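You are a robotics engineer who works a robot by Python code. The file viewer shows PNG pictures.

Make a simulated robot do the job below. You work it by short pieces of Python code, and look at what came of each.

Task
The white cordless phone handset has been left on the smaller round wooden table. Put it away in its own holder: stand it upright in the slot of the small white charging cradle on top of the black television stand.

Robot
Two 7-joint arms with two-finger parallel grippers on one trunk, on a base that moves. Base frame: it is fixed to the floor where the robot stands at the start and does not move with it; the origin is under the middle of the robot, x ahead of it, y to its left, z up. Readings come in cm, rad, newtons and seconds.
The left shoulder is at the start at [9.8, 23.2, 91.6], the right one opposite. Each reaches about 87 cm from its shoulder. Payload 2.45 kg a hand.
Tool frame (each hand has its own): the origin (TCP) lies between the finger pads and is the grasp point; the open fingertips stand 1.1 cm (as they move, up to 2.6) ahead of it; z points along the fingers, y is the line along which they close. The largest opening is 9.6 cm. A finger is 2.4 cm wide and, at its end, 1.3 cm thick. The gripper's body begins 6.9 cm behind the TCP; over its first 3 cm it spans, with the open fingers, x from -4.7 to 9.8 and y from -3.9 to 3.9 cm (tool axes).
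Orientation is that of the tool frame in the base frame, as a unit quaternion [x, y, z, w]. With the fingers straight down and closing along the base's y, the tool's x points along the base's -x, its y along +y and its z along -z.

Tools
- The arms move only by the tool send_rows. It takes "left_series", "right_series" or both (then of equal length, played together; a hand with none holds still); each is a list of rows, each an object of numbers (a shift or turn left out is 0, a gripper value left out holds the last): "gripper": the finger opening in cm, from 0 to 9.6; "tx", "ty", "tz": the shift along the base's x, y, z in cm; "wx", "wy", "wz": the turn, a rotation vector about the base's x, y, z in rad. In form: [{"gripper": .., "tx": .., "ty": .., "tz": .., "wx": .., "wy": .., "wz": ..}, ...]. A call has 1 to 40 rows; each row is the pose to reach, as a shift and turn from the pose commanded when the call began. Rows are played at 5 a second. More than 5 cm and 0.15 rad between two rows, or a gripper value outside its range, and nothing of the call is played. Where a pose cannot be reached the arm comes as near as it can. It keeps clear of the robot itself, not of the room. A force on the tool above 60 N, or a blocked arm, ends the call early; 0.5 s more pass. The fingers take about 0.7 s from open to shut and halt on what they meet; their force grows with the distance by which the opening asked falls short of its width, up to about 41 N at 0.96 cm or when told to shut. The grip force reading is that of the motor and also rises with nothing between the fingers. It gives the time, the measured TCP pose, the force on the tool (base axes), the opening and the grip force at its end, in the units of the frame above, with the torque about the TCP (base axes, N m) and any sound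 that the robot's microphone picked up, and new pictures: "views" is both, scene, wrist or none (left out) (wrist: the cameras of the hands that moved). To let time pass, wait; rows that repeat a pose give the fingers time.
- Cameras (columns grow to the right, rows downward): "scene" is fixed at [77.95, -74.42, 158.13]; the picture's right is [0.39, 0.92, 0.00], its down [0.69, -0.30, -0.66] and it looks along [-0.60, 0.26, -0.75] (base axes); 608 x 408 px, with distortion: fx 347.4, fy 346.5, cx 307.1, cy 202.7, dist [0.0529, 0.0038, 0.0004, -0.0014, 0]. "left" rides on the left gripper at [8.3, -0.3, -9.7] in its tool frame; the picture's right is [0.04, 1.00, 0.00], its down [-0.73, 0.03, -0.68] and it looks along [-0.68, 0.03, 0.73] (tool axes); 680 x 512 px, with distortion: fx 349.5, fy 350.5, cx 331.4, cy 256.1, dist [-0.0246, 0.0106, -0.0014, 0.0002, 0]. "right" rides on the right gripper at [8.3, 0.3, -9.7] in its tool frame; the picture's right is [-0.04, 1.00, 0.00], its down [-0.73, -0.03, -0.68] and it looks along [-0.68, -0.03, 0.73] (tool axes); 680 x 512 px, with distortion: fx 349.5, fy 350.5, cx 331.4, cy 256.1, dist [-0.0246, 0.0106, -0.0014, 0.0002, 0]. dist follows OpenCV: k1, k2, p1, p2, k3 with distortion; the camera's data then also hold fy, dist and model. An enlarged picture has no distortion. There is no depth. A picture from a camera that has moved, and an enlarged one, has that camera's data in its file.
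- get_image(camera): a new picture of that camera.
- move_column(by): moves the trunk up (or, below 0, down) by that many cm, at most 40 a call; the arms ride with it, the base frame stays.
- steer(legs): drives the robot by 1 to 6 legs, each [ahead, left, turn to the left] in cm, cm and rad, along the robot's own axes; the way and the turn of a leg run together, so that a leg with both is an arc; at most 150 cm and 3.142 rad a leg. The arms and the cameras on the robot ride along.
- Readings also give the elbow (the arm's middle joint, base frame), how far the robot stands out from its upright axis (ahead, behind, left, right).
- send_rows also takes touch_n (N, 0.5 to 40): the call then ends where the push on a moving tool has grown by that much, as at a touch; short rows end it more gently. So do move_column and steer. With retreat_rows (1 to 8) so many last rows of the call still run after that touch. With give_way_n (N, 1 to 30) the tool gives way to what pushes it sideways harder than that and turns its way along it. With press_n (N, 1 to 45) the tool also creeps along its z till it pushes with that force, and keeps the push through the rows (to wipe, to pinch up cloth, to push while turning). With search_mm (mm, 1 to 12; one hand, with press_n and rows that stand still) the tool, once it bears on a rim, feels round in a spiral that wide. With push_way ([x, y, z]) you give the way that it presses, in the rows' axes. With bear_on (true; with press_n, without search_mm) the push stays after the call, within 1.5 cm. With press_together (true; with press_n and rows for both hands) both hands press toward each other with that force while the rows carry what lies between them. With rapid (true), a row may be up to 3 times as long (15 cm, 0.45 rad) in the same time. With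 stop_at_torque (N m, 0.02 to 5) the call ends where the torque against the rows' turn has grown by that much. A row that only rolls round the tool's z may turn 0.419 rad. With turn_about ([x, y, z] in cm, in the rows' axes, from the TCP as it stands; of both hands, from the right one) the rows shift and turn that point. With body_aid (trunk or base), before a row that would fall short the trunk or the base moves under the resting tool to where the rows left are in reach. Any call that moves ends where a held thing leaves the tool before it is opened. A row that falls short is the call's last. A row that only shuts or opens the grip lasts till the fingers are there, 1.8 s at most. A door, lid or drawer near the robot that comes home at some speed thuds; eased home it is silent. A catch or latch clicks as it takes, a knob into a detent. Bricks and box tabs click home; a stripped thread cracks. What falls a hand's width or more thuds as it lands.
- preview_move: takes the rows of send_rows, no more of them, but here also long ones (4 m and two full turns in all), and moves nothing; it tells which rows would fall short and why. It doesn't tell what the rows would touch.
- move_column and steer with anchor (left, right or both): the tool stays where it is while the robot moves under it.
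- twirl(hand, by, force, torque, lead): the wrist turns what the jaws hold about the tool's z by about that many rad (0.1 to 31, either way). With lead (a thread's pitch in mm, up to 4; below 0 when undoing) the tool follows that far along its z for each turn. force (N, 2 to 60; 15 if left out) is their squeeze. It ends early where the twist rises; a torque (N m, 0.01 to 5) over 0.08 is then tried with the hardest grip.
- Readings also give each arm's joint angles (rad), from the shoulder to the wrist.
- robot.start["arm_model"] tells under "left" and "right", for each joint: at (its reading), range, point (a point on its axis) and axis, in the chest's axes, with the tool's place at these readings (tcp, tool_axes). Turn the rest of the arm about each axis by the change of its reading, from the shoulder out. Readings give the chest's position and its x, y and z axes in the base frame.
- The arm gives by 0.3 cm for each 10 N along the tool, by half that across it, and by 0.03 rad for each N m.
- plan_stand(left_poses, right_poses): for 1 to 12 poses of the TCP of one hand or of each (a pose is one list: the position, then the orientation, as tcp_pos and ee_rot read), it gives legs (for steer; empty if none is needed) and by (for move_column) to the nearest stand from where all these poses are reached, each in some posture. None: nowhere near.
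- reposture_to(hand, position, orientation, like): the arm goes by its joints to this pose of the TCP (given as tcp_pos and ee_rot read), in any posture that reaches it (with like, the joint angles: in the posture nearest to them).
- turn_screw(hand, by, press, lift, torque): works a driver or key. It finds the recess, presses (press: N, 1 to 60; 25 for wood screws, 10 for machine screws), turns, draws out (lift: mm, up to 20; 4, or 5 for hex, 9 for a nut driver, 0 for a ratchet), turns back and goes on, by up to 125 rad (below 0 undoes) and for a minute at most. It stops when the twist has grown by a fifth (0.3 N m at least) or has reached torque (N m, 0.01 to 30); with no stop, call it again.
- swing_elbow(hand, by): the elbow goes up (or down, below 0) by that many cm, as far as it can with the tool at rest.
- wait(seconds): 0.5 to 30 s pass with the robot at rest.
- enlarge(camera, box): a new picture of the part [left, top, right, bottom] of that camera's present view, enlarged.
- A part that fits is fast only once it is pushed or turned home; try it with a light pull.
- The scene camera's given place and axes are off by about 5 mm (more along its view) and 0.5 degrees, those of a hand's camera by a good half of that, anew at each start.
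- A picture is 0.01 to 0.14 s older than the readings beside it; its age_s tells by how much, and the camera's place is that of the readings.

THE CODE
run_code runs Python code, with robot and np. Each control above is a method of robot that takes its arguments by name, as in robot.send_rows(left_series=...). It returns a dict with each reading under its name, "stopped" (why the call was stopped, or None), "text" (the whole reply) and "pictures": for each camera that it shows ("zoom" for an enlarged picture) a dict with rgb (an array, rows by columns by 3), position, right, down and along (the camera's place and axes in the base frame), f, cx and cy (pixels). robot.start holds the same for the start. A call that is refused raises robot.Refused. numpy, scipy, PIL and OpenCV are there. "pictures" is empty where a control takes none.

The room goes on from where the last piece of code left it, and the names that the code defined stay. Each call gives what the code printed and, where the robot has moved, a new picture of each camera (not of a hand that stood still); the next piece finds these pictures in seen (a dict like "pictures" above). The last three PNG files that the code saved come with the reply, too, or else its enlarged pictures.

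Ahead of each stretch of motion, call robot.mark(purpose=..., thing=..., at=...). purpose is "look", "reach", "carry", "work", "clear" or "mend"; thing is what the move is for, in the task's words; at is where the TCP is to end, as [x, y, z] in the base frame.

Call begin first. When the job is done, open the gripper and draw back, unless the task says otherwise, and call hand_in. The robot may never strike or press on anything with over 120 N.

Request:
begin()

```text
The code runs in /workdir/runs/start0.
time_s: 0.0
left_tcp_pos: [42.03, 29.8, 61.56]
left_ee_rot: [0.0, 1.0, 0.001, -0.001]
left_force: [0.4, -0.5, 0.5]
left_torque: [0.01, -0.01, -0.05]
left_opening: 9.6
left_grip_force: 0.1
left_joint angles: [0.658, 0.866, -0.339, 2.253, 1.018, -1.983, 0.784]
left_elbow: [18.29, 48.59, 69.93]
right_tcp_pos: [50.31, -13.4, 61.81]
right_ee_rot: [0.0, 1.0, -0.001, 0.0]
right_force: [1.0, 0.2, 0.0]
right_torque: [-0.02, 0.02, -0.01]
right_opening: 9.58
right_grip_force: 0.1
right_joint angles: [1.138, 0.496, -0.838, 1.936, 0.946, -1.997, 1.03]
right_elbow: [32.9, -37.87, 69.99]
trunk travel left (down, up): [-9.0, 47.7]
robot x, y, heading: [-0.26, -0.33, 0.002]
stands out: [55.5, 29.2, 56.9, 45.2]
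chest position: [8.45, 0.07, 93.29]
chest axes: [[0.9244, -0.0004, -0.3814], [0.0, 1.0, -0.001], [0.3814, 0.0009, 0.9244]]
at 0 s; pictures: scene, right, left
```

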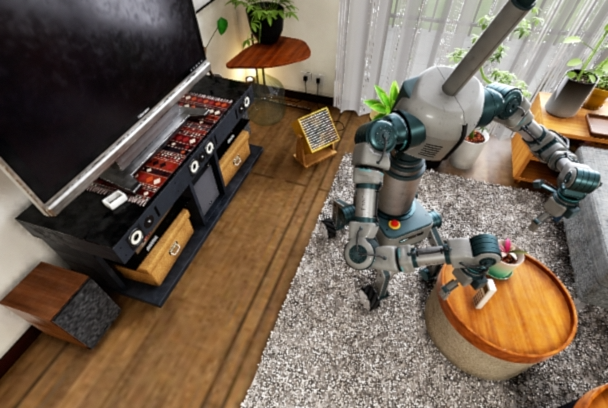

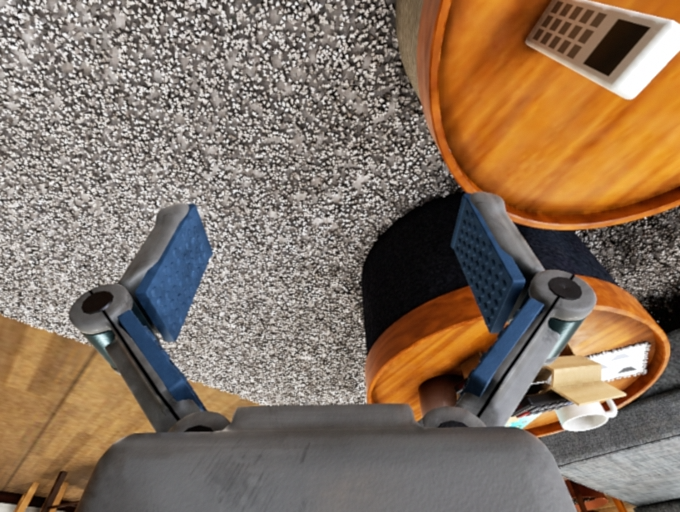

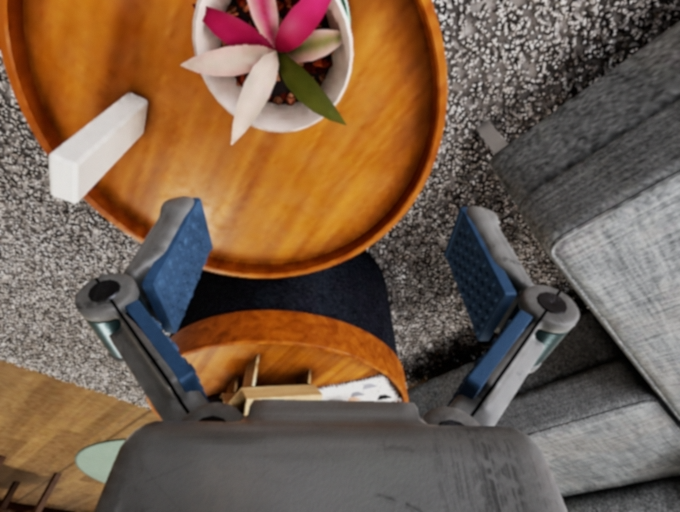

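```python
from PIL import Image
S=robot.start
print(S.keys())
for k,v in S['pictures'].items():
    print(k,{a:(b if a!='rgb' else b.shape) for a,b in v.items()})
print(S['arm_model'])
def save(p,name): Image.fromarray(np.asarray(p['rgb']).astype('uint8')).save(name)
z1=robot.enlarge(camera='scene',box=[80,170,150,230])['pictures']['zoom']; save(z1,'z1.png')
z2=robot.enlarge(camera='scene',box=[440,240,540,330])['pictures']['zoom']; save(z2,'z2.png')
z3=robot.enlarge(camera='scene',box=[0,60,280,330])['pictures']['zoom']; save(z3,'z3.png')
print({a:(b if a!='rgb' else b.shape) for a,b in z1.items()})
```

```text
dict_keys(['stopped', 'text', 'time_s', 'left_tcp_pos', 'left_ee_rot', 'left_force', 'left_torque', 'left_opening', 'left_grip_force', 'left_joint angles', 'left_elbow', 'right_tcp_pos', 'right_ee_rot', 'right_force', 'right_torque', 'right_opening', 'right_grip_force', 'right_joint angles', 'right_elbow', 'trunk travel left (down, up)', 'robot x, y, heading', 'stands out', 'chest position', 'chest axes', 'pictures', 'arm_model'])
scene {'position': array([ 77.95, -74.42, 158.13]), 'right': array([0.3947, 0.9188, 0.    ]), 'down': array([ 0.6934, -0.2979, -0.6562]), 'along': array([-0.6029,  0.259 , -0.7546]), 'f': 347.4, 'cx': 307.1, 'cy': 202.7, 'fy': 346.5, 'dist': array([ 0.0529,  0.0038,  0.0004, -0.0014,  0.    ]), 'model': 'radial', 'age_s': 0.076, 'rgb': (408, 608, 3)}
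right {'position': array([ 42.08, -13.09,  71.56]), 'right': array([ 0.0411,  0.9991, -0.0026]), 'down': array([ 0.7332, -0.0284,  0.6794]), 'along': array([ 0.6787, -0.0299, -0.7338]), 'f': 349.5, 'cx': 331.4, 'cy': 256.1, 'fy': 350.5, 'dist': array([-0.0246,  0.0106, -0.0014,  0.0002,  0.    ]), 'model': 'radial', 'age_s': 0.081, 'rgb': (512, 680, 3)}
left {'position': array([33.7 , 29.25, 71.21]), 'right': array([-4.010e-02,  9.992e-01,  1.000e-04]), 'down': array([0.7337, 0.0294, 0.6787]), 'along': array([ 0.6782,  0.0273, -0.7343]), 'f': 349.5, 'cx': 331.4, 'cy': 256.1, 'fy': 350.5, 'dist': array([-0.0246,  0.0106, -0.0014,  0.0002,  0.    ]), 'model': 'radial', 'age_s': 0.091, 'rgb': (512, 680, 3)}
{'left': {'at': [0.65781, 0.86481, -0.33842, 2.25392, 1.0177, -1.982, 0.78365], 'range': [[-1.15192, 2.96706], [-0.40143, 2.56563], [-2.56563, 2.56563], [0.03491, 2.51327], [-2.86234, 2.86234], [-2.00713, 2.00713], [-3.00197, 3.00197]], 'point': [[1.88, 16.05, -1.03], [1.88, 23.15, -1.03], [5.99, 30.99, -6.28], [18.31, 48.63, -17.38], [25.5, 43.45, -11.59], [35.09, 29.5, 1.73], [37.21, 29.5, -3.35]], 'axis': [[0.0004, -1.0, -0.0009], [0.7879, -0.0003, 0.6158], [-0.3992, -0.7616, 0.5105], [0.1807, -0.6112, -0.7706], [-0.4452, 0.6478, -0.6182], [-0.6513, -0.7081, -0.2729], [-0.3853, -0.0013, 0.9228]], 'slides': [False, False, False, False, False, False, False], 'tcp': [43.05, 29.52, -17.34], 'tool_axes': [[-0.9228, 0.0004, -0.3853], [-0.0001, 1.0, 0.0013], [0.3853, 0.0013, -0.9228]]}, 'right': {'at': [1.13848, 0.49637, -0.83863, 1.93627, 0.94684, -1.99648, 1.02974], 'range': [[-1.15192, 2.96706], [-0.40143, 2.56563], [-2.56563, 2.56563], [0.03491, 2.51327], [-2.86234, 2.86234], [-2.00713, 2.00713], [-3.00197, 3.00197]], 'point': [[1.89, -16.23, -1.06], [1.9, -23.33, -1.07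], [10.14, -28.22, -4.82], [31.2, -37.66, -12.17], [36.89, -30.39, -7.0], [42.77, -13.58, 5.11], [44.89, -13.57, 0.04]], 'axis': [[0.0004, -1.0, -0.0009], [-0.4139, 0.0007, -0.9103], [0.8006, -0.4757, -0.3644], [0.0182, -0.5885, 0.8083], [0.2731, 0.7806, 0.5622], [0.7912, -0.5148, 0.3303], [0.3856, 0.0006, -0.9227]], 'slides': [False, False, False, False, False, False, False], 'tcp': [50.74, -13.56, -13.95], 'tool_axes': [[-0.9227, -0.0004, -0.3856], [-0.0006, 1.0, 0.0004], [0.3856, 0.0006, -0.9227]]}}
{'position': array([ 77.95, -74.42, 158.13]), 'right': array([0.3947, 0.9188, 0.    ]), 'down': array([ 0.6934, -0.2979, -0.6562]), 'along': array([-0.6029,  0.259 , -0.7546]), 'f': 2394.9, 'cx': 1602.1, 'cy': 223.6, 'age_s': 0.076, 'rgb': (410, 608, 3)}
at 0 s; pictures: z1.png, z2.png, z3.png
```

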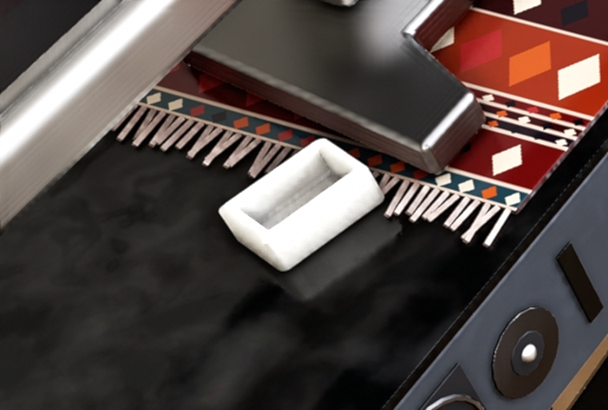

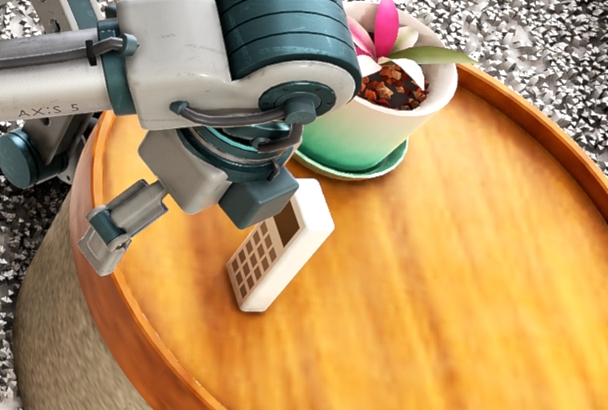

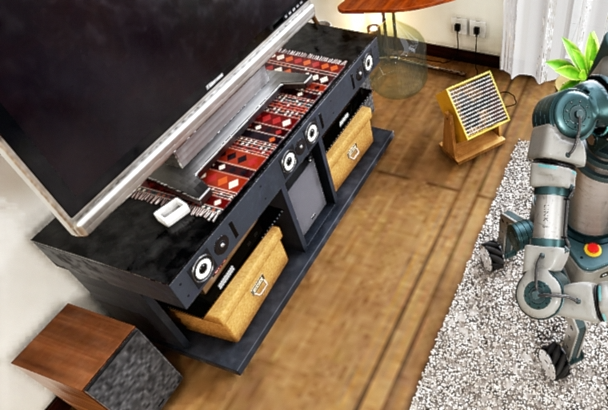

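```python
zr=robot.enlarge(camera='right',box=[510,0,680,128])['pictures']['zoom']; save(zr,'zr.png')
zl=robot.enlarge(camera='left',box=[10,80,190,215])['pictures']['zoom']; save(zl,'zl.png')
zs=robot.enlarge(camera='scene',box=[455,270,515,315])['pictures']['zoom']; save(zs,'zs.png')
for z in (zr,zl,zs): print({a:(b if a!='rgb' else b.shape) for a,b in z.items()})
```

```text
{'position': array([ 42.08, -13.09,  71.56]), 'right': array([ 0.0411,  0.9991, -0.0026]), 'down': array([ 0.7332, -0.0284,  0.6794]), 'along': array([ 0.6787, -0.0299, -0.7338]), 'f': 1372.4, 'cx': -706.3, 'cy': 1015.1, 'age_s': 0.081, 'rgb': (513, 680, 3)}
{'position': array([33.7 , 29.25, 71.21]), 'right': array([-4.010e-02,  9.992e-01,  1.000e-04]), 'down': array([0.7337, 0.0294, 0.6787]), 'along': array([ 0.6782,  0.0273, -0.7343]), 'f': 1292.6, 'cx': 1205.1, 'cy': 660.5, 'age_s': 0.091, 'rgb': (513, 680, 3)}
{'position': array([ 77.95, -74.42, 158.13]), 'right': array([0.3947, 0.9188, 0.    ]), 'down': array([ 0.6934, -0.2979, -0.6562]), 'along': array([-0.6029,  0.259 , -0.7546]), 'f': 3174.7, 'cx': -1295.7, 'cy': -604.7, 'age_s': 0.076, 'rgb': (410, 608, 3)}
at 0 s; pictures: zr.png, zl.png, zs.png
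```

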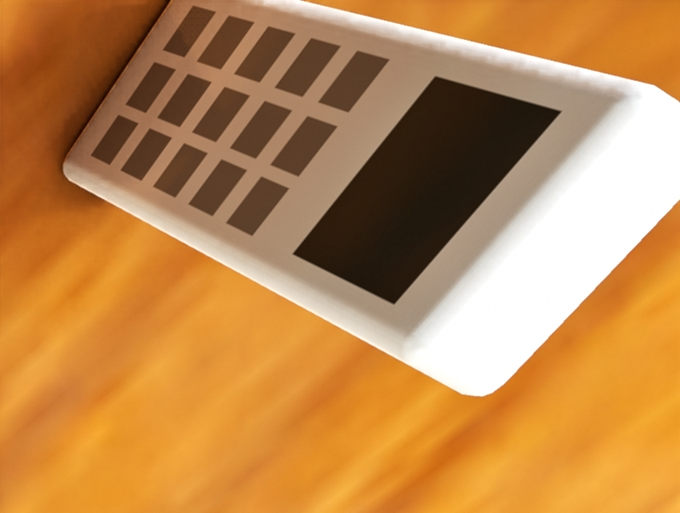

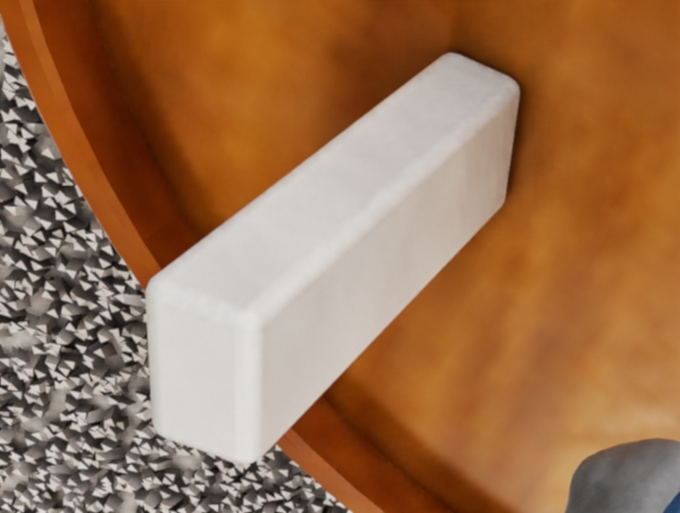

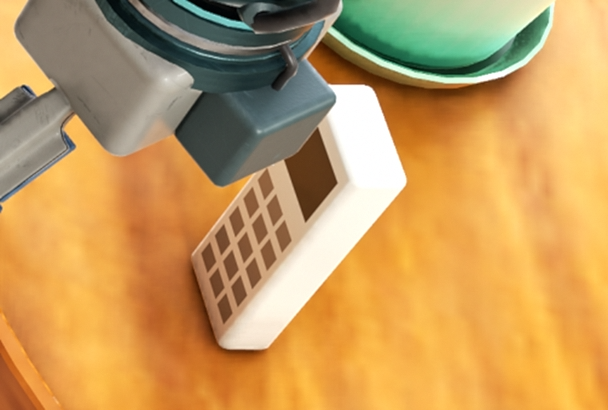

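```python
from scipy.optimize import least_squares
from scipy.spatial.transform import Rotation as R
import cv2
def proj(c,P):
    P=np.atleast_2d(P)-c['position']
    x=P@c['right']/(P@c['along']); y=P@c['down']/(P@c['along'])
    if 'dist' in c:
        k1,k2,p1,p2,k3=c['dist']; r2=x*x+y*y; d=1+k1*r2+k2*r2*r2
        x,y=x*d+2*p1*x*y+p2*(r2+2*x*x), y*d+p1*(r2+2*y*y)+2*p2*x*y
    return np.stack([c['cx']+c['f']*x,c['cy']+c.get('fy',c['f'])*y],1)
def ray(c,uv):
    if 'dist' in c:
        K=np.array([[c['f'],0,c['cx']],[0,c['fy'],c['cy']],[0,0,1]])
        x,y=cv2.undistortPoints(np.array([[uv]],float),K,np.array(c['dist']))[0,0]
    else: x,y=(uv[0]-c['cx'])/c['f'],(uv[1]-c['cy'])/c['f']
    d=c['along']+x*c['right']+y*c['down']; return d/np.linalg.norm(d)
def onz(c,uv,z):
    d=ray(c,uv); return c['position']+d*(z-c['position'][2])/d[2]
def tri(obs):
    A=np.zeros((3,3));b=np.zeros(3)
    for c,uv in obs:
        d=ray(c,uv);M=np.eye(3)-np.outer(d,d);A+=M;b+=M@c['position']
    P=np.linalg.solve(A,b)
    return P,[np.linalg.norm(np.cross(P-c['position'],ray(c,uv))) for c,uv in obs]
obs=[(zl,(-1,-1,1),(145,283)),(zl,(-1,1,1),(258,315)),(zl,(1,1,1),(258,469)),(zl,(1,-1,1),(152,437)),(zl,(-1,-1,0),(449,48)),(zl,(-1,1,0),(523,82)),(zl,(1,1,0),(507,207)),
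(zr,(1,-1,0),(58,172)),(zr,(1,-1,1),(402,352)),(zr,(1,1,1),(484,403)),(zr,(-1,-1,1),(648,82)),
(zs,(1,-1,0),(220,350)),(zs,(1,1,0),(268,350)),(zs,(1,1,1),(409,185)),(zs,(-1,1,1),(372,84)),(zs,(1,-1,1),(357,187)),(zs,(-1,-1,0),(189,255))]
def corner(p,s):
    x,y,z,a,w,t,h=p
    return np.array([x,y,z])+R.from_rotvec([0,0,a]).apply([s[0]*w/2,s[1]*t/2,s[2]*h])
def res(p):
    o=[]
    for c,s,uv in obs:
        P=corner(p,s); d=np.dot(P-c['position'],c['along'])
        o+=list((proj(c,P)[0]-uv)/c['f']*d*(0.3 if c is zs else 1))
    return o
r=least_squares(res,[45,10,40,0,4.6,2.4,15]); print(r.x, np.round(r.fun,2)); ph=r.x
for z in (0,40,45,50,55,60):
    print(z,[onz(z1,uv,z).round(1) for uv in [(218,209),(322,137),(372,170),(268,248)]])
print('floor', [onz(S['pictures']['scene'],uv,0).round(1) for uv in [(160,306),(262,150),(93,349),(120,311),(305,168),(337,153),(370,308),(328,235)]])
```

```text
[49.30045103  7.82431939 31.5710983  -0.43670535  4.28622211  2.13241976
 14.50331179] [ 0.   -0.17  0.04  0.07 -0.04 -0.03 -0.   -0.12 -0.08 -0.09  0.02 -0.06
 -0.08 -0.04  0.17 -0.01  0.03  0.15  0.08  0.11  0.03  0.15 -0.07  0.11
 -0.02  0.13 -0.03  0.16 -0.01  0.17 -0.08  0.12 -0.03  0.1 ]
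0 [array([ -98. , -131.3,    0. ]), array([-103.6, -122.3,    0. ]), array([ -97.5, -118.5,    0. ]), array([ -91.5, -127.6,    0. ])]
40 [array([ -53.5, -116.9,   40. ]), array([ -57.6, -110.2,   40. ]), array([ -53.1, -107.4,   40. ]), array([ -48.6, -114.1,   40. ])]
45 [array([ -47.9, -115.1,   45. ]), array([ -51.9, -108.7,   45. ]), array([ -47.6, -106. ,   45. ]), array([ -43.3, -112.4,   45. ])]
50 [array([ -42.4, -113.3,   50. ]), array([ -46.2, -107.2,   50. ]), array([ -42.1, -104.6,   50. ]), array([ -37.9, -110.8,   50. ])]
55 [array([ -36.8, -111.5,   55. ]), array([ -40.4, -105.7,   55. ]), array([ -36.5, -103.2,   55. ]), array([ -32.6, -109.1,   55. ])]
60 [array([ -31.2, -109.7,   60. ]), array([ -34.7, -104.1,   60. ]), array([ -31. , -101.8,   60. ]), array([ -27.2, -107.4,   60. ])]
floor [array([ -16.2, -109.7,    0. ]), array([-105.3,  -29.7,    0. ]), array([  -7.8, -138. ,    0. ]), array([ -21.2, -126.7,    0. ]), array([-76.9,  -9.4,   0. ]), array([-82. ,  16.7,   0. ]), array([ 24.4, -18.9,   0. ]), array([-21.8, -18.9,   0. ])]
at 0 s; pictures: none, as the robot has not moved
```

```python
za=robot.enlarge(camera='scene',box=[0,170,210,320])['pictures']['zoom']; save(za,'za.png')
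zb=robot.enlarge(camera='scene',box=[300,170,520,330])['pictures']['zoom']; save(zb,'zb.png')
zc=robot.enlarge(camera='scene',box=[94,186,136,214])['pictures']['zoom']; save(zc,'zc.png')
```

```text
at 0 s; pictures: za.png, zb.png, zc.png
```

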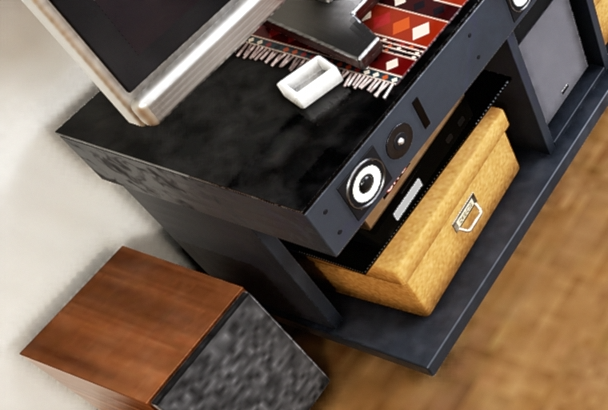

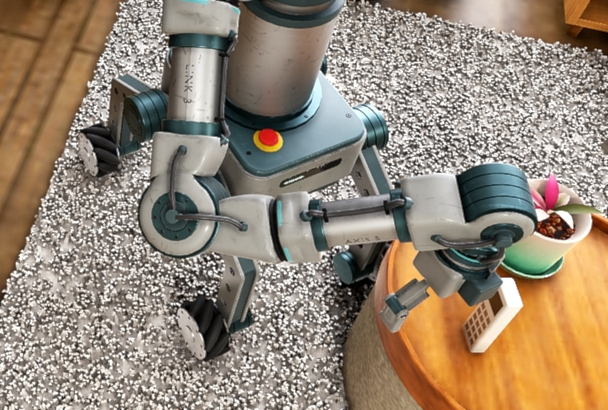

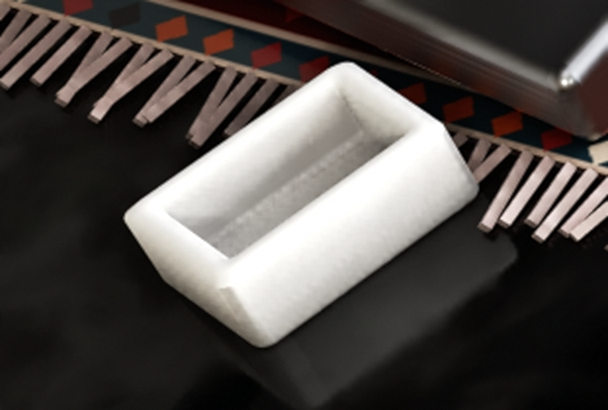

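```python
sc=S['pictures']['scene']
print('plinth corner',onz(za,(434,376),0), onz(za,(607,133),0),onz(za,(322,335),0))
for z in (40,44,48,52,56,60):
    print(z,'top front',onz(za,(303,213),z).round(1),'top back',onz(za,(56,131),z).round(1),'far',onz(z3,(377,37),z).round(1))
print('far plinth',onz(z3,(394,137),0))
for z in (44,48,52,56,60):
    o=[onz(zc,uv,z) for uv in [(120,215),(346,58),(446,122),(222,287)]]
    i=[onz(zc,uv,z) for uv in [(165,210),(342,85),(410,130),(231,259)]]
    print(z,np.mean(i,0).round(1),[round(np.linalg.norm(o[k]-o[k-1]),2) for k in range(4)],[round(np.linalg.norm(i[k]-i[k-1]),2) for k in range(4)], np.degrees(np.arctan2(*(i[1]-i[0]+i[2]-i[3])[[1,0]])))
for z in (55,60,65,70):
    print('tv',z,onz(z3,(80,237),z).round(1),onz(z3,(315,12),z).round(1))
for z in (31.6,35):
    print('table',z,[onz(S['pictures']['left'],uv,z).round(1) for uv in [(2,60),(60,175),(270,278),(446,90),(400,218)]],[onz(S['pictures']['right'],uv,z).round(1) for uv in [(440,0),(431,100),(580,230)]])
print(tri([(S['pictures']['left'],(275,50)),(z2,(382,62))]))
```

```text
plinth corner [ -14.85247828 -109.3563087     0.        ] [-55.73520743 -67.98445413   0.        ] [ -30.70356513 -126.67922003    0.        ]
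40 top front [ -24.9 -114.6   40. ] top back [ -56.6 -149.4   40. ] far [-121.5  -26.5   40. ]
44 top front [ -21.4 -113.2   44. ] top back [ -52.1 -146.9   44. ] far [-114.7  -28.2   44. ]
48 top front [ -17.9 -111.9   48. ] top back [ -47.5 -144.4   48. ] far [-107.9  -29.8   48. ]
52 top front [ -14.4 -110.5   52. ] top back [ -43.  -141.8   52. ] far [-101.2  -31.4   52. ]
56 top front [ -11.  -109.1   56. ] top back [ -38.4 -139.3   56. ] far [-94.4 -33.   56. ]
60 top front [  -7.5 -107.8   60. ] top back [ -33.9 -136.7   60. ] far [-87.7 -34.6  60. ]
far plinth [-104.09681525  -28.84883824    0.        ]
44 [ -49.  -110.9   44. ] [np.float64(4.92), np.float64(7.76), np.float64(4.73), np.float64(7.84)] [np.float64(3.27), np.float64(6.12), np.float64(3.26), np.float64(6.2)] 122.29546404307047
48 [ -44.5 -109.6   48. ] [np.float64(4.75), np.float64(7.49), np.float64(4.56), np.float64(7.56)] [np.float64(3.16), np.float64(5.9), np.float64(3.14), np.float64(5.98)] 122.29546404307047
52 [ -40.1 -108.3   52. ] [np.float64(4.58), np.float64(7.22), np.float64(4.4), np.float64(7.29)] [np.float64(3.05), np.float64(5.69), np.float64(3.03), np.float64(5.77)] 122.29546404307062
56 [ -35.6 -107.1   56. ] [np.float64(4.4), np.float64(6.95), np.float64(4.23), np.float64(7.01)] [np.float64(2.93), np.float64(5.48), np.float64(2.91), np.float64(5.55)] 122.29546404307047
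60 [ -31.2 -105.8   60. ] [np.float64(4.23), np.float64(6.67), np.float64(4.07), np.float64(6.74)] [np.float64(2.82), np.float64(5.26), np.float64(2.8), np.float64(5.33)] 122.29546404307057
tv 55 [ -35.6 -128.8   55. ] [-123.1  -49.2   55. ]
tv 60 [ -30.1 -126.1   60. ] [-113.3  -50.5   60. ]
tv 65 [ -24.5 -123.5   65. ] [-103.6  -51.7   65. ]
tv 70 [ -19.  -120.9   70. ] [-93.8 -52.9  70. ]
table 31.6 [array([44.4, -4.2, 31.6]), array([57.6, -4.7, 31.6]), array([75.6, 20.9, 31.6]), array([45.5, 42.1, 31.6]), array([62.6, 40.1, 31.6])] [array([47. , -3.2, 31.6]), array([56. , -2.7, 31.6]), array([75.3, 22. , 31.6])]
table 35 [array([43.5, -1.3, 35. ]), array([55.6, -1.8, 35. ]), array([72. , 21.6, 35. ]), array([44.5, 41. , 35. ]), array([60.2, 39.1, 35. ])] [array([46.6, -4.1, 35. ]), array([54.9, -3.6, 35. ]), array([72.5, 19. , 35. ])]
(array([39.9844201 , 25.46355496, 42.89755575]), [np.float64(0.02905168217025325), np.float64(0.02905168217024444)])
at 0 s; pictures: none, as the robot has not moved
```

```python
def ori(az,th):
    az,th=np.radians([az,th]); h=np.array([np.cos(az),np.sin(az),0]); up=np.array([0,0,1.])
    z=np.cos(th)*h-np.sin(th)*up; x=-np.sin(th)*h-np.cos(th)*up
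    return R.from_matrix(np.stack([x,np.cross(z,x),z],1))
def mkrow(p0,R0,p,Rr,g=None):
    d=np.array(p)-p0; w=(Rr*R0.inv()).as_rotvec()
    r=dict(tx=float(d[0]),ty=float(d[1]),tz=float(d[2]),wx=float(w[0]),wy=float(w[1]),wz=float(w[2]))
    if g is not None: r['gripper']=float(g)
    return r
def bez(pts,s):
    pts=[np.array(p,float) for p in pts]
    while len(pts)>1: pts=[a*(1-s)+b*s for a,b in zip(pts,pts[1:])]
    return pts[0]
def path(p0,R0,ctrl,R1,n,g=None,rs=(0,1)):
    p0=np.array(p0,float); w=(R1*R0.inv()).as_rotvec(); rows=[]
    for i in range(1,n+1):
        t=i/n; s=0.5-0.5*np.cos(np.pi*t)
        tr=np.clip((t-rs[0])/(rs[1]-rs[0]),0,1); sr=0.5-0.5*np.cos(np.pi*tr)
        rows.append(mkrow(p0,R0,bez([p0]+list(ctrl),s),R.from_rotvec(w*sr)*R0,g))
    return rows
def pose(r,h='right'): return np.array(r[h+'_tcp_pos'],float),R.from_quat(r[h+'_ee_rot'])
p0,R0=pose(S)
Rg=ori(90+np.degrees(ph[3]),70); G=np.array([ph[0],ph[1],41.8]); zt=Rg.as_matrix()[:,2]
pre=G-10*zt
rows=path(p0,R0,[G-20*zt,pre],Rg,14,g=8.0)
print(pre)
print(robot.preview_move(right_series=rows+[mkrow(p0,R0,G,Rg),mkrow(p0,R0,G+[0,0,10],Rg),mkrow(p0,R0,[45,-12,58],ori(-10,70))])['text'])
print(robot.plan_stand(right_poses=[[58,0,z]+list(ori(-10,70).as_quat()) for z in (61,70)]+[[45,-12,73]+list(ori(-10,70).as_quat())])['text'])
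```

```text
[47.85385523  4.72510361 51.19692621]
every row is in reach
legs: []
by: 0.0
at 0 s; pictures: scene
```

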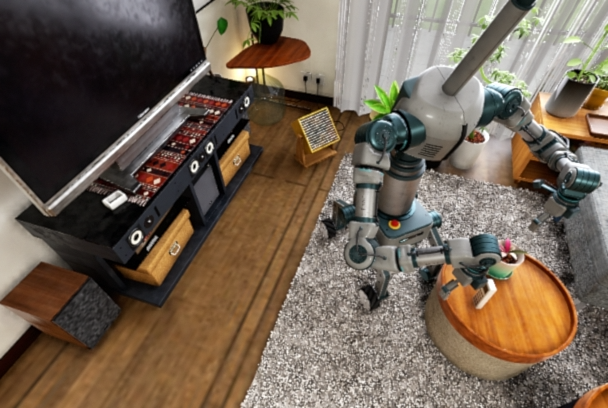

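```python
robot.mark(purpose='reach',thing='white cordless phone handset',at=[float(v) for v in G])
r=robot.send_rows(right_series=rows,views='both'); print(r['text'])
cp,cR=pre.copy(),Rg
```

```text
time_s: 3.2
left_tcp_pos: [42.03, 29.82, 61.58]
left_ee_rot: [0.0, 1.0, 0.0, -0.001]
left_force: [-0.2, -0.7, -0.7]
left_torque: [0.0, 0.0, 0.01]
left_opening: 9.6
left_grip_force: 0.1
left_joint angles: [0.658, 0.864, -0.339, 2.253, 1.019, -1.983, 0.784]
left_elbow: [18.69, 48.73, 70.18]
right_tcp_pos: [47.91, 4.59, 50.99]
right_ee_rot: [-0.53, 0.831, 0.093, 0.145]
right_force: [-0.7, -0.3, 0.5]
right_torque: [-0.01, 0.02, 0.02]
right_opening: 7.99
right_grip_force: 0.1
right_joint angles: [1.243, 0.351, -1.389, 1.78, 0.822, -1.276, 0.227]
right_elbow: [35.32, -32.26, 70.29]
right joints allow a turn about the tool's z of: [3.665, -4.014]
trunk travel left (down, up): [-9.0, 47.7]
robot x, y, heading: [-0.26, -0.33, 0.002]
stands out: [53.4, 29.2, 57.0, 38.3]
chest position: [8.36, 0.1, 93.32]
chest axes: [[0.9246, -0.0006, -0.3811], [0.0, 1.0, -0.0017], [0.3811, 0.0015, 0.9246]]
at 3 s; pictures: scene, right
```

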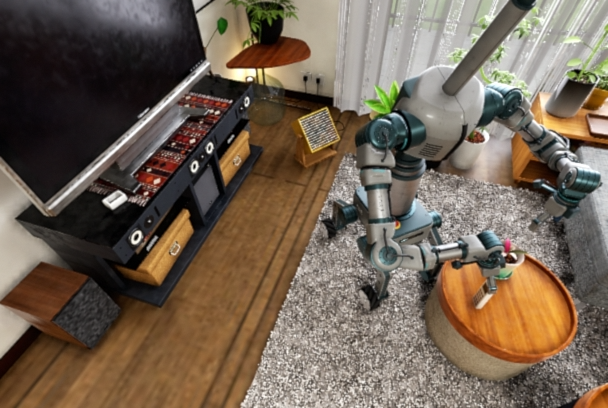

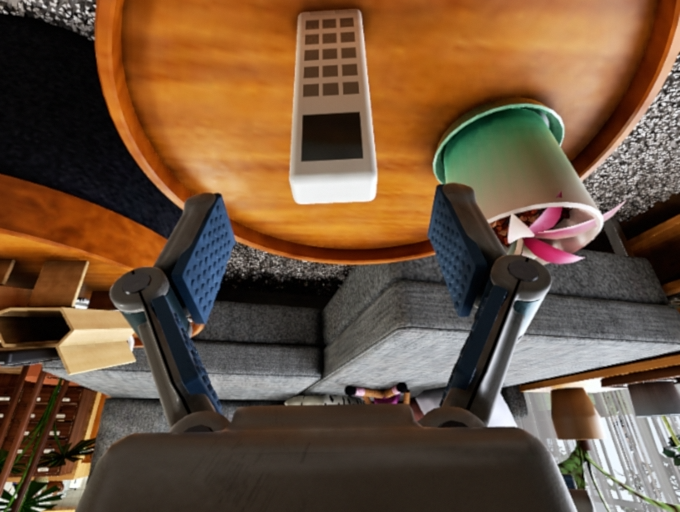

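```python
import itertools
def drawbox(c,cs,img=None,col=(0,255,0)):
    if img is None: img=np.ascontiguousarray(c['rgb']).astype('uint8').copy()
    keys=list(cs.keys())
    for a,b in itertools.combinations(keys,2):
        if sum(x!=y for x,y in zip(a,b))==1:
            u=proj(c,np.array([cs[a],cs[b]]))
            cv2.line(img,tuple(int(v) for v in np.round(u[0]*16)),tuple(int(v) for v in np.round(u[1]*16)),col,1,cv2.LINE_AA,4)
    return img
KS=list(itertools.product((-1,1),(-1,1),(0,1)))
zr2=robot.enlarge(camera='right',box=[190,0,480,218])['pictures']['zoom']
Image.fromarray(drawbox(zr2,{s:corner(ph,s) for s in KS})).save('a.png')
save(zr2,'b.png')
print({s:proj(zr2,corner(ph,s))[0].round() for s in KS})
```

```text
{(-1, -1, 0): array([399.,  29.]), (-1, -1, 1): array([434., 416.]), (-1, 1, 0): array([396., 102.]), (-1, 1, 1): array([428., 476.]), (1, -1, 0): array([253.,  37.]), (1, -1, 1): array([233., 423.]), (1, 1, 0): array([262., 109.]), (1, 1, 1): array([246., 482.])}
at 3 s; pictures: a.png, b.png
```

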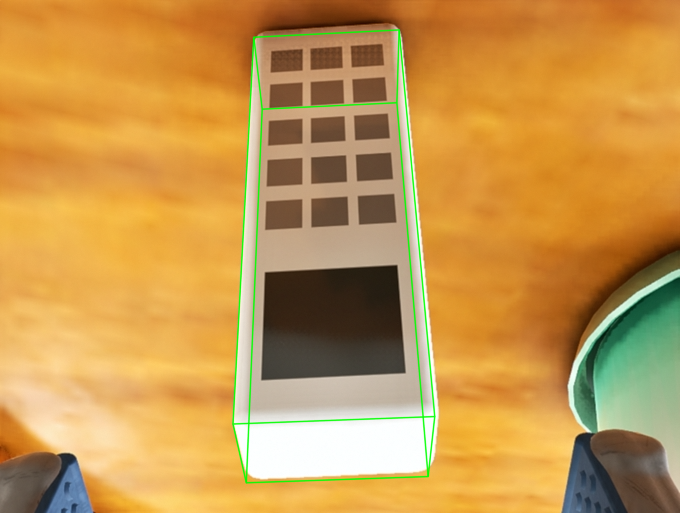

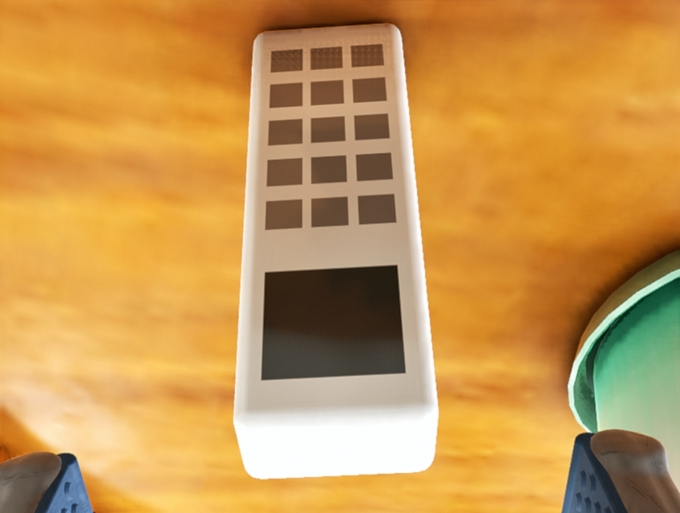

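```python
hdir=np.array([np.cos(np.radians(65)),np.sin(np.radians(65)),0])
G=np.array([ph[0],ph[1],41.7])-0.25*hdir
rows=path(cp,cR,[G],Rg,8)
for k,g in zip(range(8),[8,8,7.6,7.2,6.8,6.4,6.0,5.6]): rows[k]['gripper']=g
rows+= [mkrow(cp,cR,G,Rg,g) for g in (4.8,4.0,0)]
r=robot.send_rows(right_series=rows,views='both'); print(r['text'])
cp=G.copy(); rg=r
zl2=robot.enlarge(camera='left',box=[0,60,200,210])['pictures']['zoom']
Image.fromarray(drawbox(zl2,{s:corner(ph,s) for s in KS})).save('a.png')
zr3=robot.enlarge(camera='right',box=[120,0,560,330])['pictures']['zoom']
Image.fromarray(drawbox(zr3,{s:corner(ph,s) for s in KS})).save('b.png')
```

```text
time_s: 7.2
left_tcp_pos: [42.01, 29.82, 61.59]
left_ee_rot: [0.0, 1.0, 0.0, -0.001]
left_force: [0.5, 0.4, 0.4]
left_mean force: [0.13, 0.05, -0.09]
left_torque: [0.03, 0.01, 0.0]
left_opening: 9.6
left_grip_force: 0.1
left_joint angles: [0.66, 0.864, -0.339, 2.253, 1.019, -1.984, 0.784]
left_elbow: [18.78, 48.45, 70.36]
right_tcp_pos: [49.04, 7.62, 41.51]
right_ee_rot: [-0.529, 0.831, 0.092, 0.146]
right_force: [1.3, 0.7, 2.8]
right_mean force: [0.19, -0.1, 1.14]
right_torque: [0.02, -0.06, 0.0]
right_opening: 4.42
right_grip_force: 40.0
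right_joint angles: [1.155, 0.211, -1.452, 1.442, 0.75, -1.063, 0.126]
right_elbow: [33.75, -27.57, 67.29]
right joints allow a turn about the tool's z of: [3.665, -3.84]
trunk travel left (down, up): [-9.0, 47.7]
robot x, y, heading: [-0.26, -0.33, 0.002]
stands out: [53.1, 29.2, 57.0, 34.1]
chest position: [8.33, 0.12, 93.32]
chest axes: [[0.9247, -0.0007, -0.3806], [0.0, 1.0, -0.0018], [0.3806, 0.0017, 0.9247]]
at 7 s; pictures: scene, right, a.png, b.png
```

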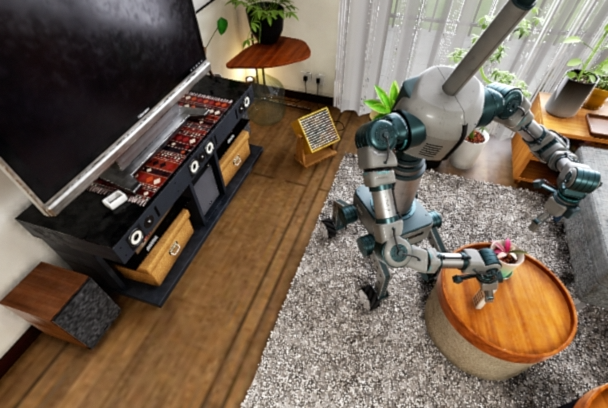

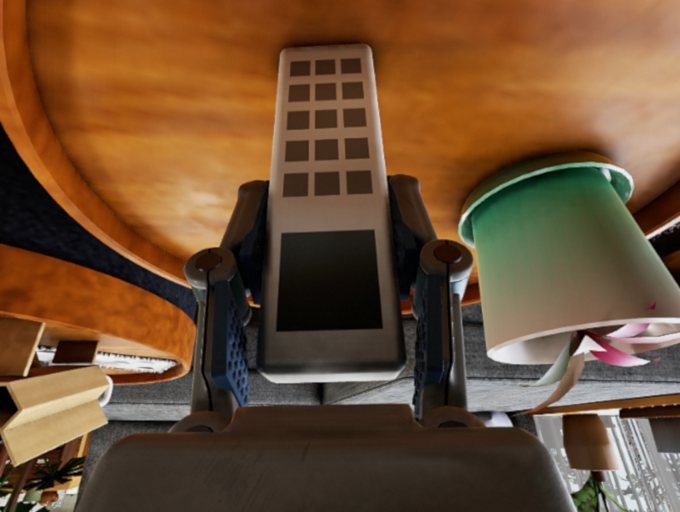

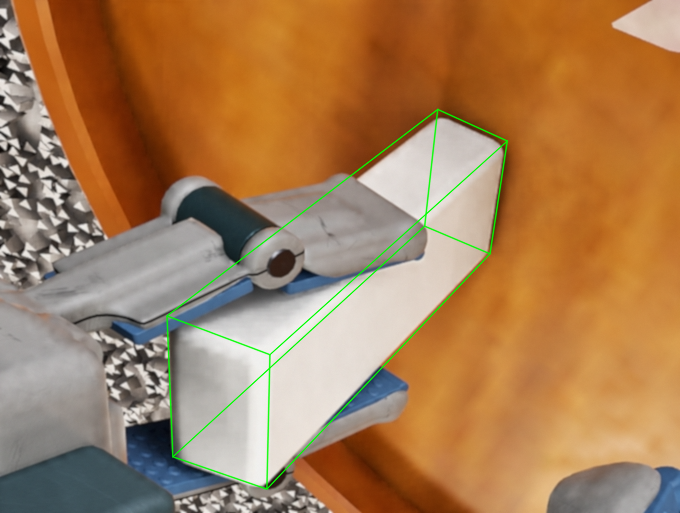

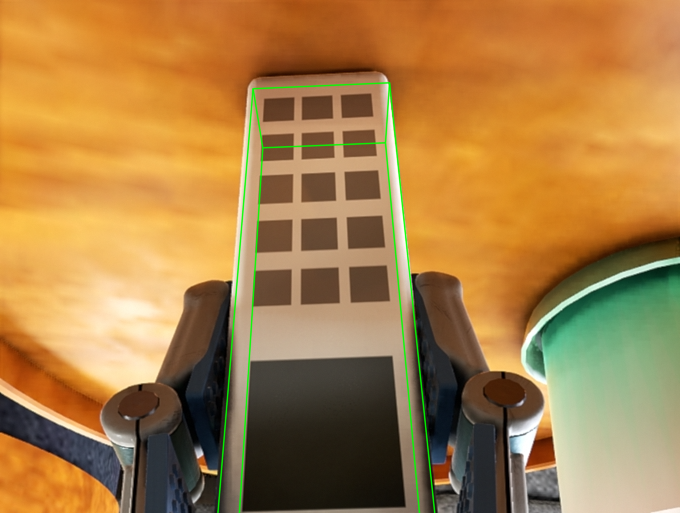

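```python
pg,Rgm=pose(rg)
carry=np.array([46,-8,69.]); Rc=ori(-8,70)
rows=path(cp,cR,[cp+[0,0,18],carry],Rc,19,rs=(0.15,1))
pv=robot.preview_move(right_series=rows+[mkrow(cp,cR,[62,6,67],Rc),mkrow(cp,cR,[62,6,60],Rc)]); print(pv['text'])
if 'every row' in pv['text']:
    robot.mark(purpose='carry',thing='white cordless phone handset',at=[-37.3,-107.5,62.0])
    r=robot.send_rows(right_series=rows,views='both'); print(r['text'])
    cp,cR=carry.copy(),Rc
```

```text
every row is in reach
time_s: 12.2
left_tcp_pos: [42.02, 29.82, 61.58]
left_ee_rot: [0.0, 1.0, 0.0, -0.001]
left_force: [-0.4, -0.9, -0.4]
left_torque: [-0.01, -0.01, -0.01]
left_opening: 9.6
left_grip_force: 0.1
left_joint angles: [0.658, 0.866, -0.337, 2.253, 1.019, -1.983, 0.784]
left_elbow: [18.74, 48.71, 70.19]
right_tcp_pos: [45.86, -7.84, 68.88]
right_ee_rot: [0.068, 0.983, -0.011, 0.172]
right_force: [-0.3, 0.0, -1.0]
right_torque: [0.02, 0.01, -0.01]
right_opening: 4.42
right_grip_force: 39.5
right_joint angles: [1.52, 0.524, -1.276, 2.279, 0.955, -1.92, 1.688]
right_elbow: [38.5, -37.86, 79.01]
right joints allow a turn about the tool's z of: [1.396, -5.061]
trunk travel left (down, up): [-9.0, 47.7]
robot x, y, heading: [-0.26, -0.33, 0.002]
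stands out: [48.4, 29.2, 56.9, 44.8]
chest position: [8.37, 0.05, 93.31]
chest axes: [[0.9245, -0.0004, -0.3812], [0.0, 1.0, -0.0011], [0.3812, 0.001, 0.9245]]
at 12 s; pictures: scene, right
```

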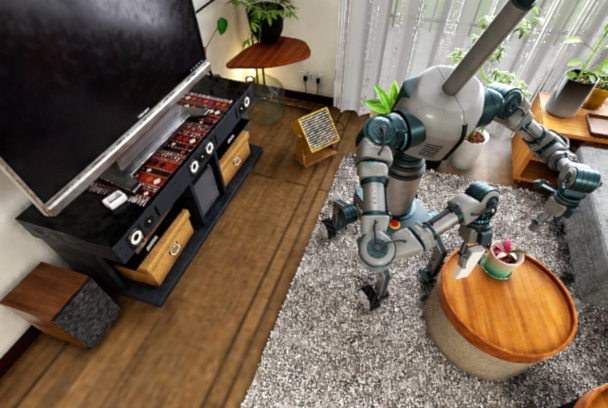

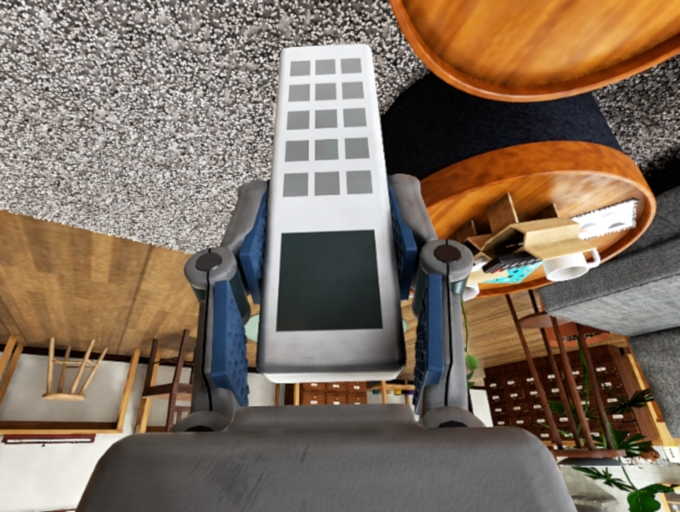

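```python
def leg(a,b):
    dth=b[2]-a[2]; d=np.array([b[0]-a[0],b[1]-a[1],0.])
    v=R.from_rotvec([0,0,-(a[2]+dth/2)]).apply(d)/np.sinc(dth/2/np.pi)
    return [float(v[0]),float(v[1]),float(dth)]
b0=r['robot x, y, heading']; b1=[-5,-20,b0[2]]; b2=[1,-42,-1.25]
legs=[leg(b0,b1),leg(b1,b2)]; print(legs)
r=robot.steer(legs=legs); print(r['text'])
mL=robot.get_image(camera='left')['pictures']['left']; mR=robot.get_image(camera='right')['pictures']['right']
```

```text
[[-4.7793304937764995, -19.660480666333115, 0.0], [18.93635465439711, -15.330152587954444, -1.252]]
time_s: 17.0
left_tcp_pos: [42.24, -72.38, 61.67]
left_ee_rot: [0.589, 0.808, 0.001, -0.001]
left_force: [-0.3, 0.0, 0.9]
left_torque: [0.0, 0.05, 0.0]
left_opening: 9.6
left_grip_force: 0.0
left_joint angles: [0.606, 0.906, -0.283, 2.279, 1.045, -1.95, 0.768]
left_elbow: [53.73, -42.87, 70.94]
right_tcp_pos: [7.5, -87.88, 68.87]
right_ee_rot: [0.634, 0.754, -0.111, 0.133]
right_force: [0.1, 0.3, -0.8]
right_torque: [-0.05, -0.01, -0.01]
right_opening: 4.42
right_grip_force: 39.6
right_joint angles: [1.539, 0.473, -1.281, 2.288, 0.962, -1.972, 1.731]
right_elbow: [-21.71, -89.9, 79.58]
trunk travel left (down, up): [-9.0, 47.7]
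robot x, y, heading: [1.37, -42.04, -1.259]
stands out: [48.5, 30.2, 56.7, 44.5]
chest position: [2.58, -50.95, 92.89]
chest axes: [[0.2893, -0.8733, -0.3919], [0.9513, 0.3078, 0.0164], [0.1063, -0.3775, 0.9199]]
at 17 s; pictures: scene, right, left
```

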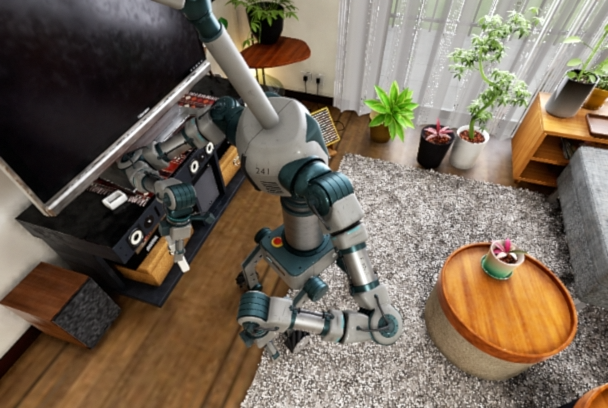

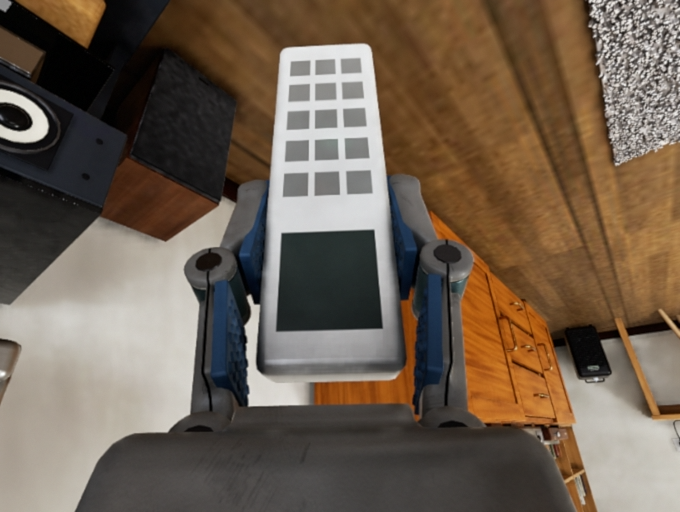

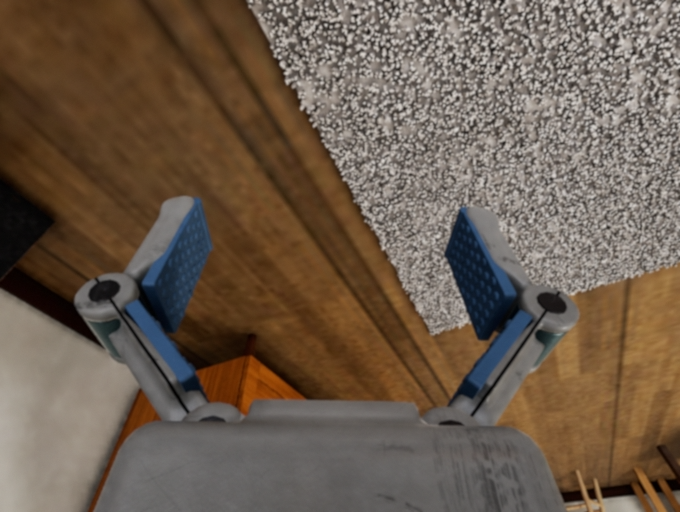

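```python
print('stand corner',tri([(mR,(102,212)),(za,(303,213))]))
print('stand back',tri([(mR,(10,305)),(za,(56,131))]))
print('tv corner',tri([(mR,(20,343)),(za,(156,124))]))
print('cabinet',onz(mL,(251,336),0))
print('rug',onz(sc,(241,407),0),onz(sc,(345,155),0))
```

```text
stand corner (array([ -13.27214104, -109.92918947,   53.85443741]), [np.float64(0.3383642959421127), np.float64(0.3383642959421134)])
stand back (array([ -40.66355022, -140.25956136,   54.47524031]), [np.float64(0.3612369770824909), np.float64(0.36123697708249813)])
tv corner (array([ -24.67318568, -122.13391632,   65.03175142]), [np.float64(0.16355464554628735), np.float64(0.1635546455462662)])
cabinet [  48.30124029 -172.30354207    0.        ]
rug [ 39.45694854 -86.1060423    0.        ] [-78.00332963  20.81455184   0.        ]
at 17 s; pictures: none, as the robot has not moved
```

```python
legs=[leg(r['robot x, y, heading'],[9.4,-62.2,np.radians(-140)])]; print(legs)
r=robot.steer(legs=legs); print(r['text'])
fL=robot.get_image(camera='left')['pictures']['left']; fR=robot.get_image(camera='right')['pictures']['right']
```

```text
[[18.19508840482124, 14.10631200574765, -1.1844609527920613]]
time_s: 20.2
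left_tcp_pos: [-3.2, -111.57, 61.67]
left_ee_rot: [0.939, 0.345, 0.001, 0.003]
left_force: [0.5, -0.1, 0.4]
left_torque: [0.0, 0.0, 0.0]
left_opening: 9.6
left_grip_force: 0.0
left_joint angles: [0.637, 0.89, -0.3, 2.34, 1.045, -2.005, 0.827]
left_elbow: [27.71, -111.39, 70.75]
right_tcp_pos: [-30.95, -85.61, 68.85]
right_ee_rot: [0.945, 0.276, -0.166, 0.049]
right_force: [-0.7, 0.0, -0.5]
right_torque: [0.03, -0.03, 0.0]
right_opening: 4.42
right_grip_force: 39.1
right_joint angles: [1.538, 0.518, -1.257, 2.351, 0.977, -1.974, 1.744]
right_elbow: [-44.53, -58.49, 79.61]
trunk travel left (down, up): [-9.0, 47.7]
robot x, y, heading: [9.16, -61.77, -2.435]
stands out: [48.6, 29.8, 57.6, 44.6]
chest position: [1.27, -68.94, 92.49]
chest axes: [[-0.6947, -0.5947, -0.4046], [0.6508, -0.7593, -0.0015], [-0.3064, -0.2643, 0.9145]]
at 20 s; pictures: scene, right, left
```

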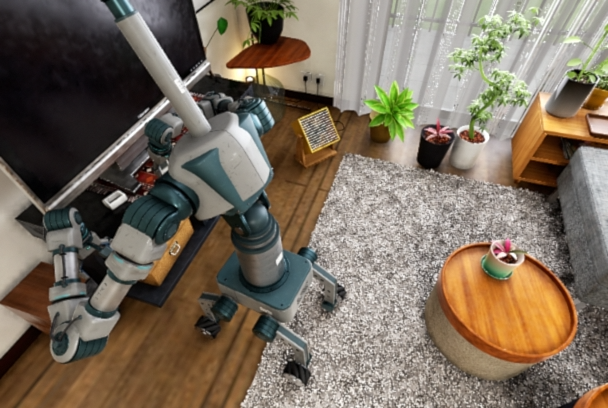

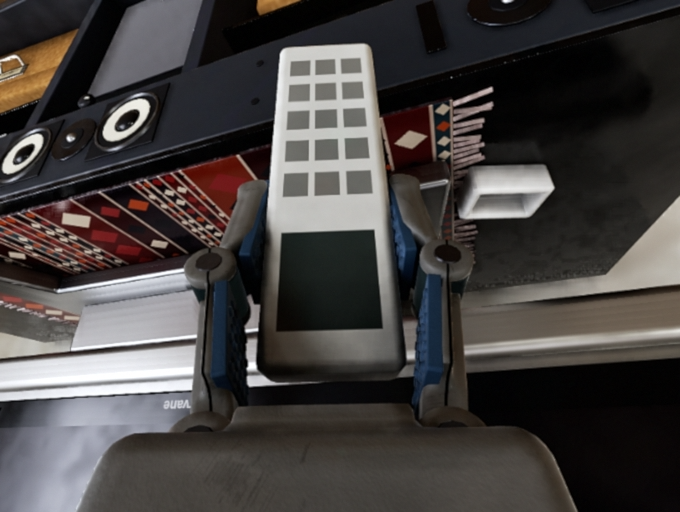

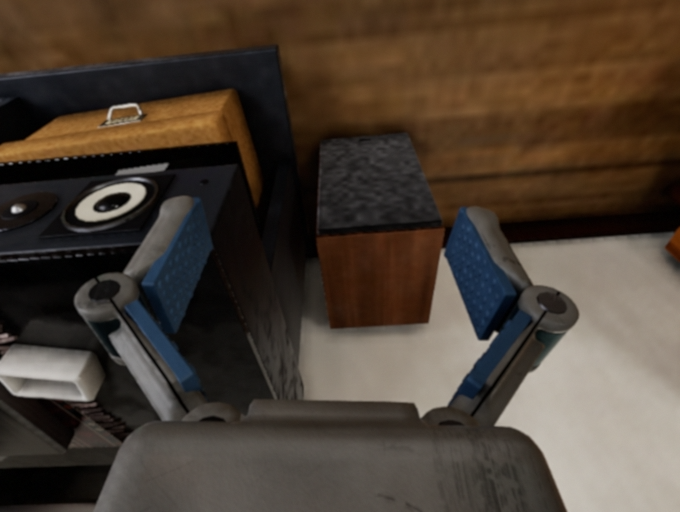

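```python
rs_=r
cR_=robot.enlarge(camera='right',box=[445,145,565,235])['pictures']['zoom']; save(cR_,'a.png')
cL_=robot.enlarge(camera='left',box=[0,328,120,418])['pictures']['zoom']; save(cL_,'b.png')
tS=robot.enlarge(camera='scene',box=[20,100,170,225])['pictures']['zoom']; save(tS,'c.png')
```

```text
at 20 s; pictures: a.png, b.png, c.png
```

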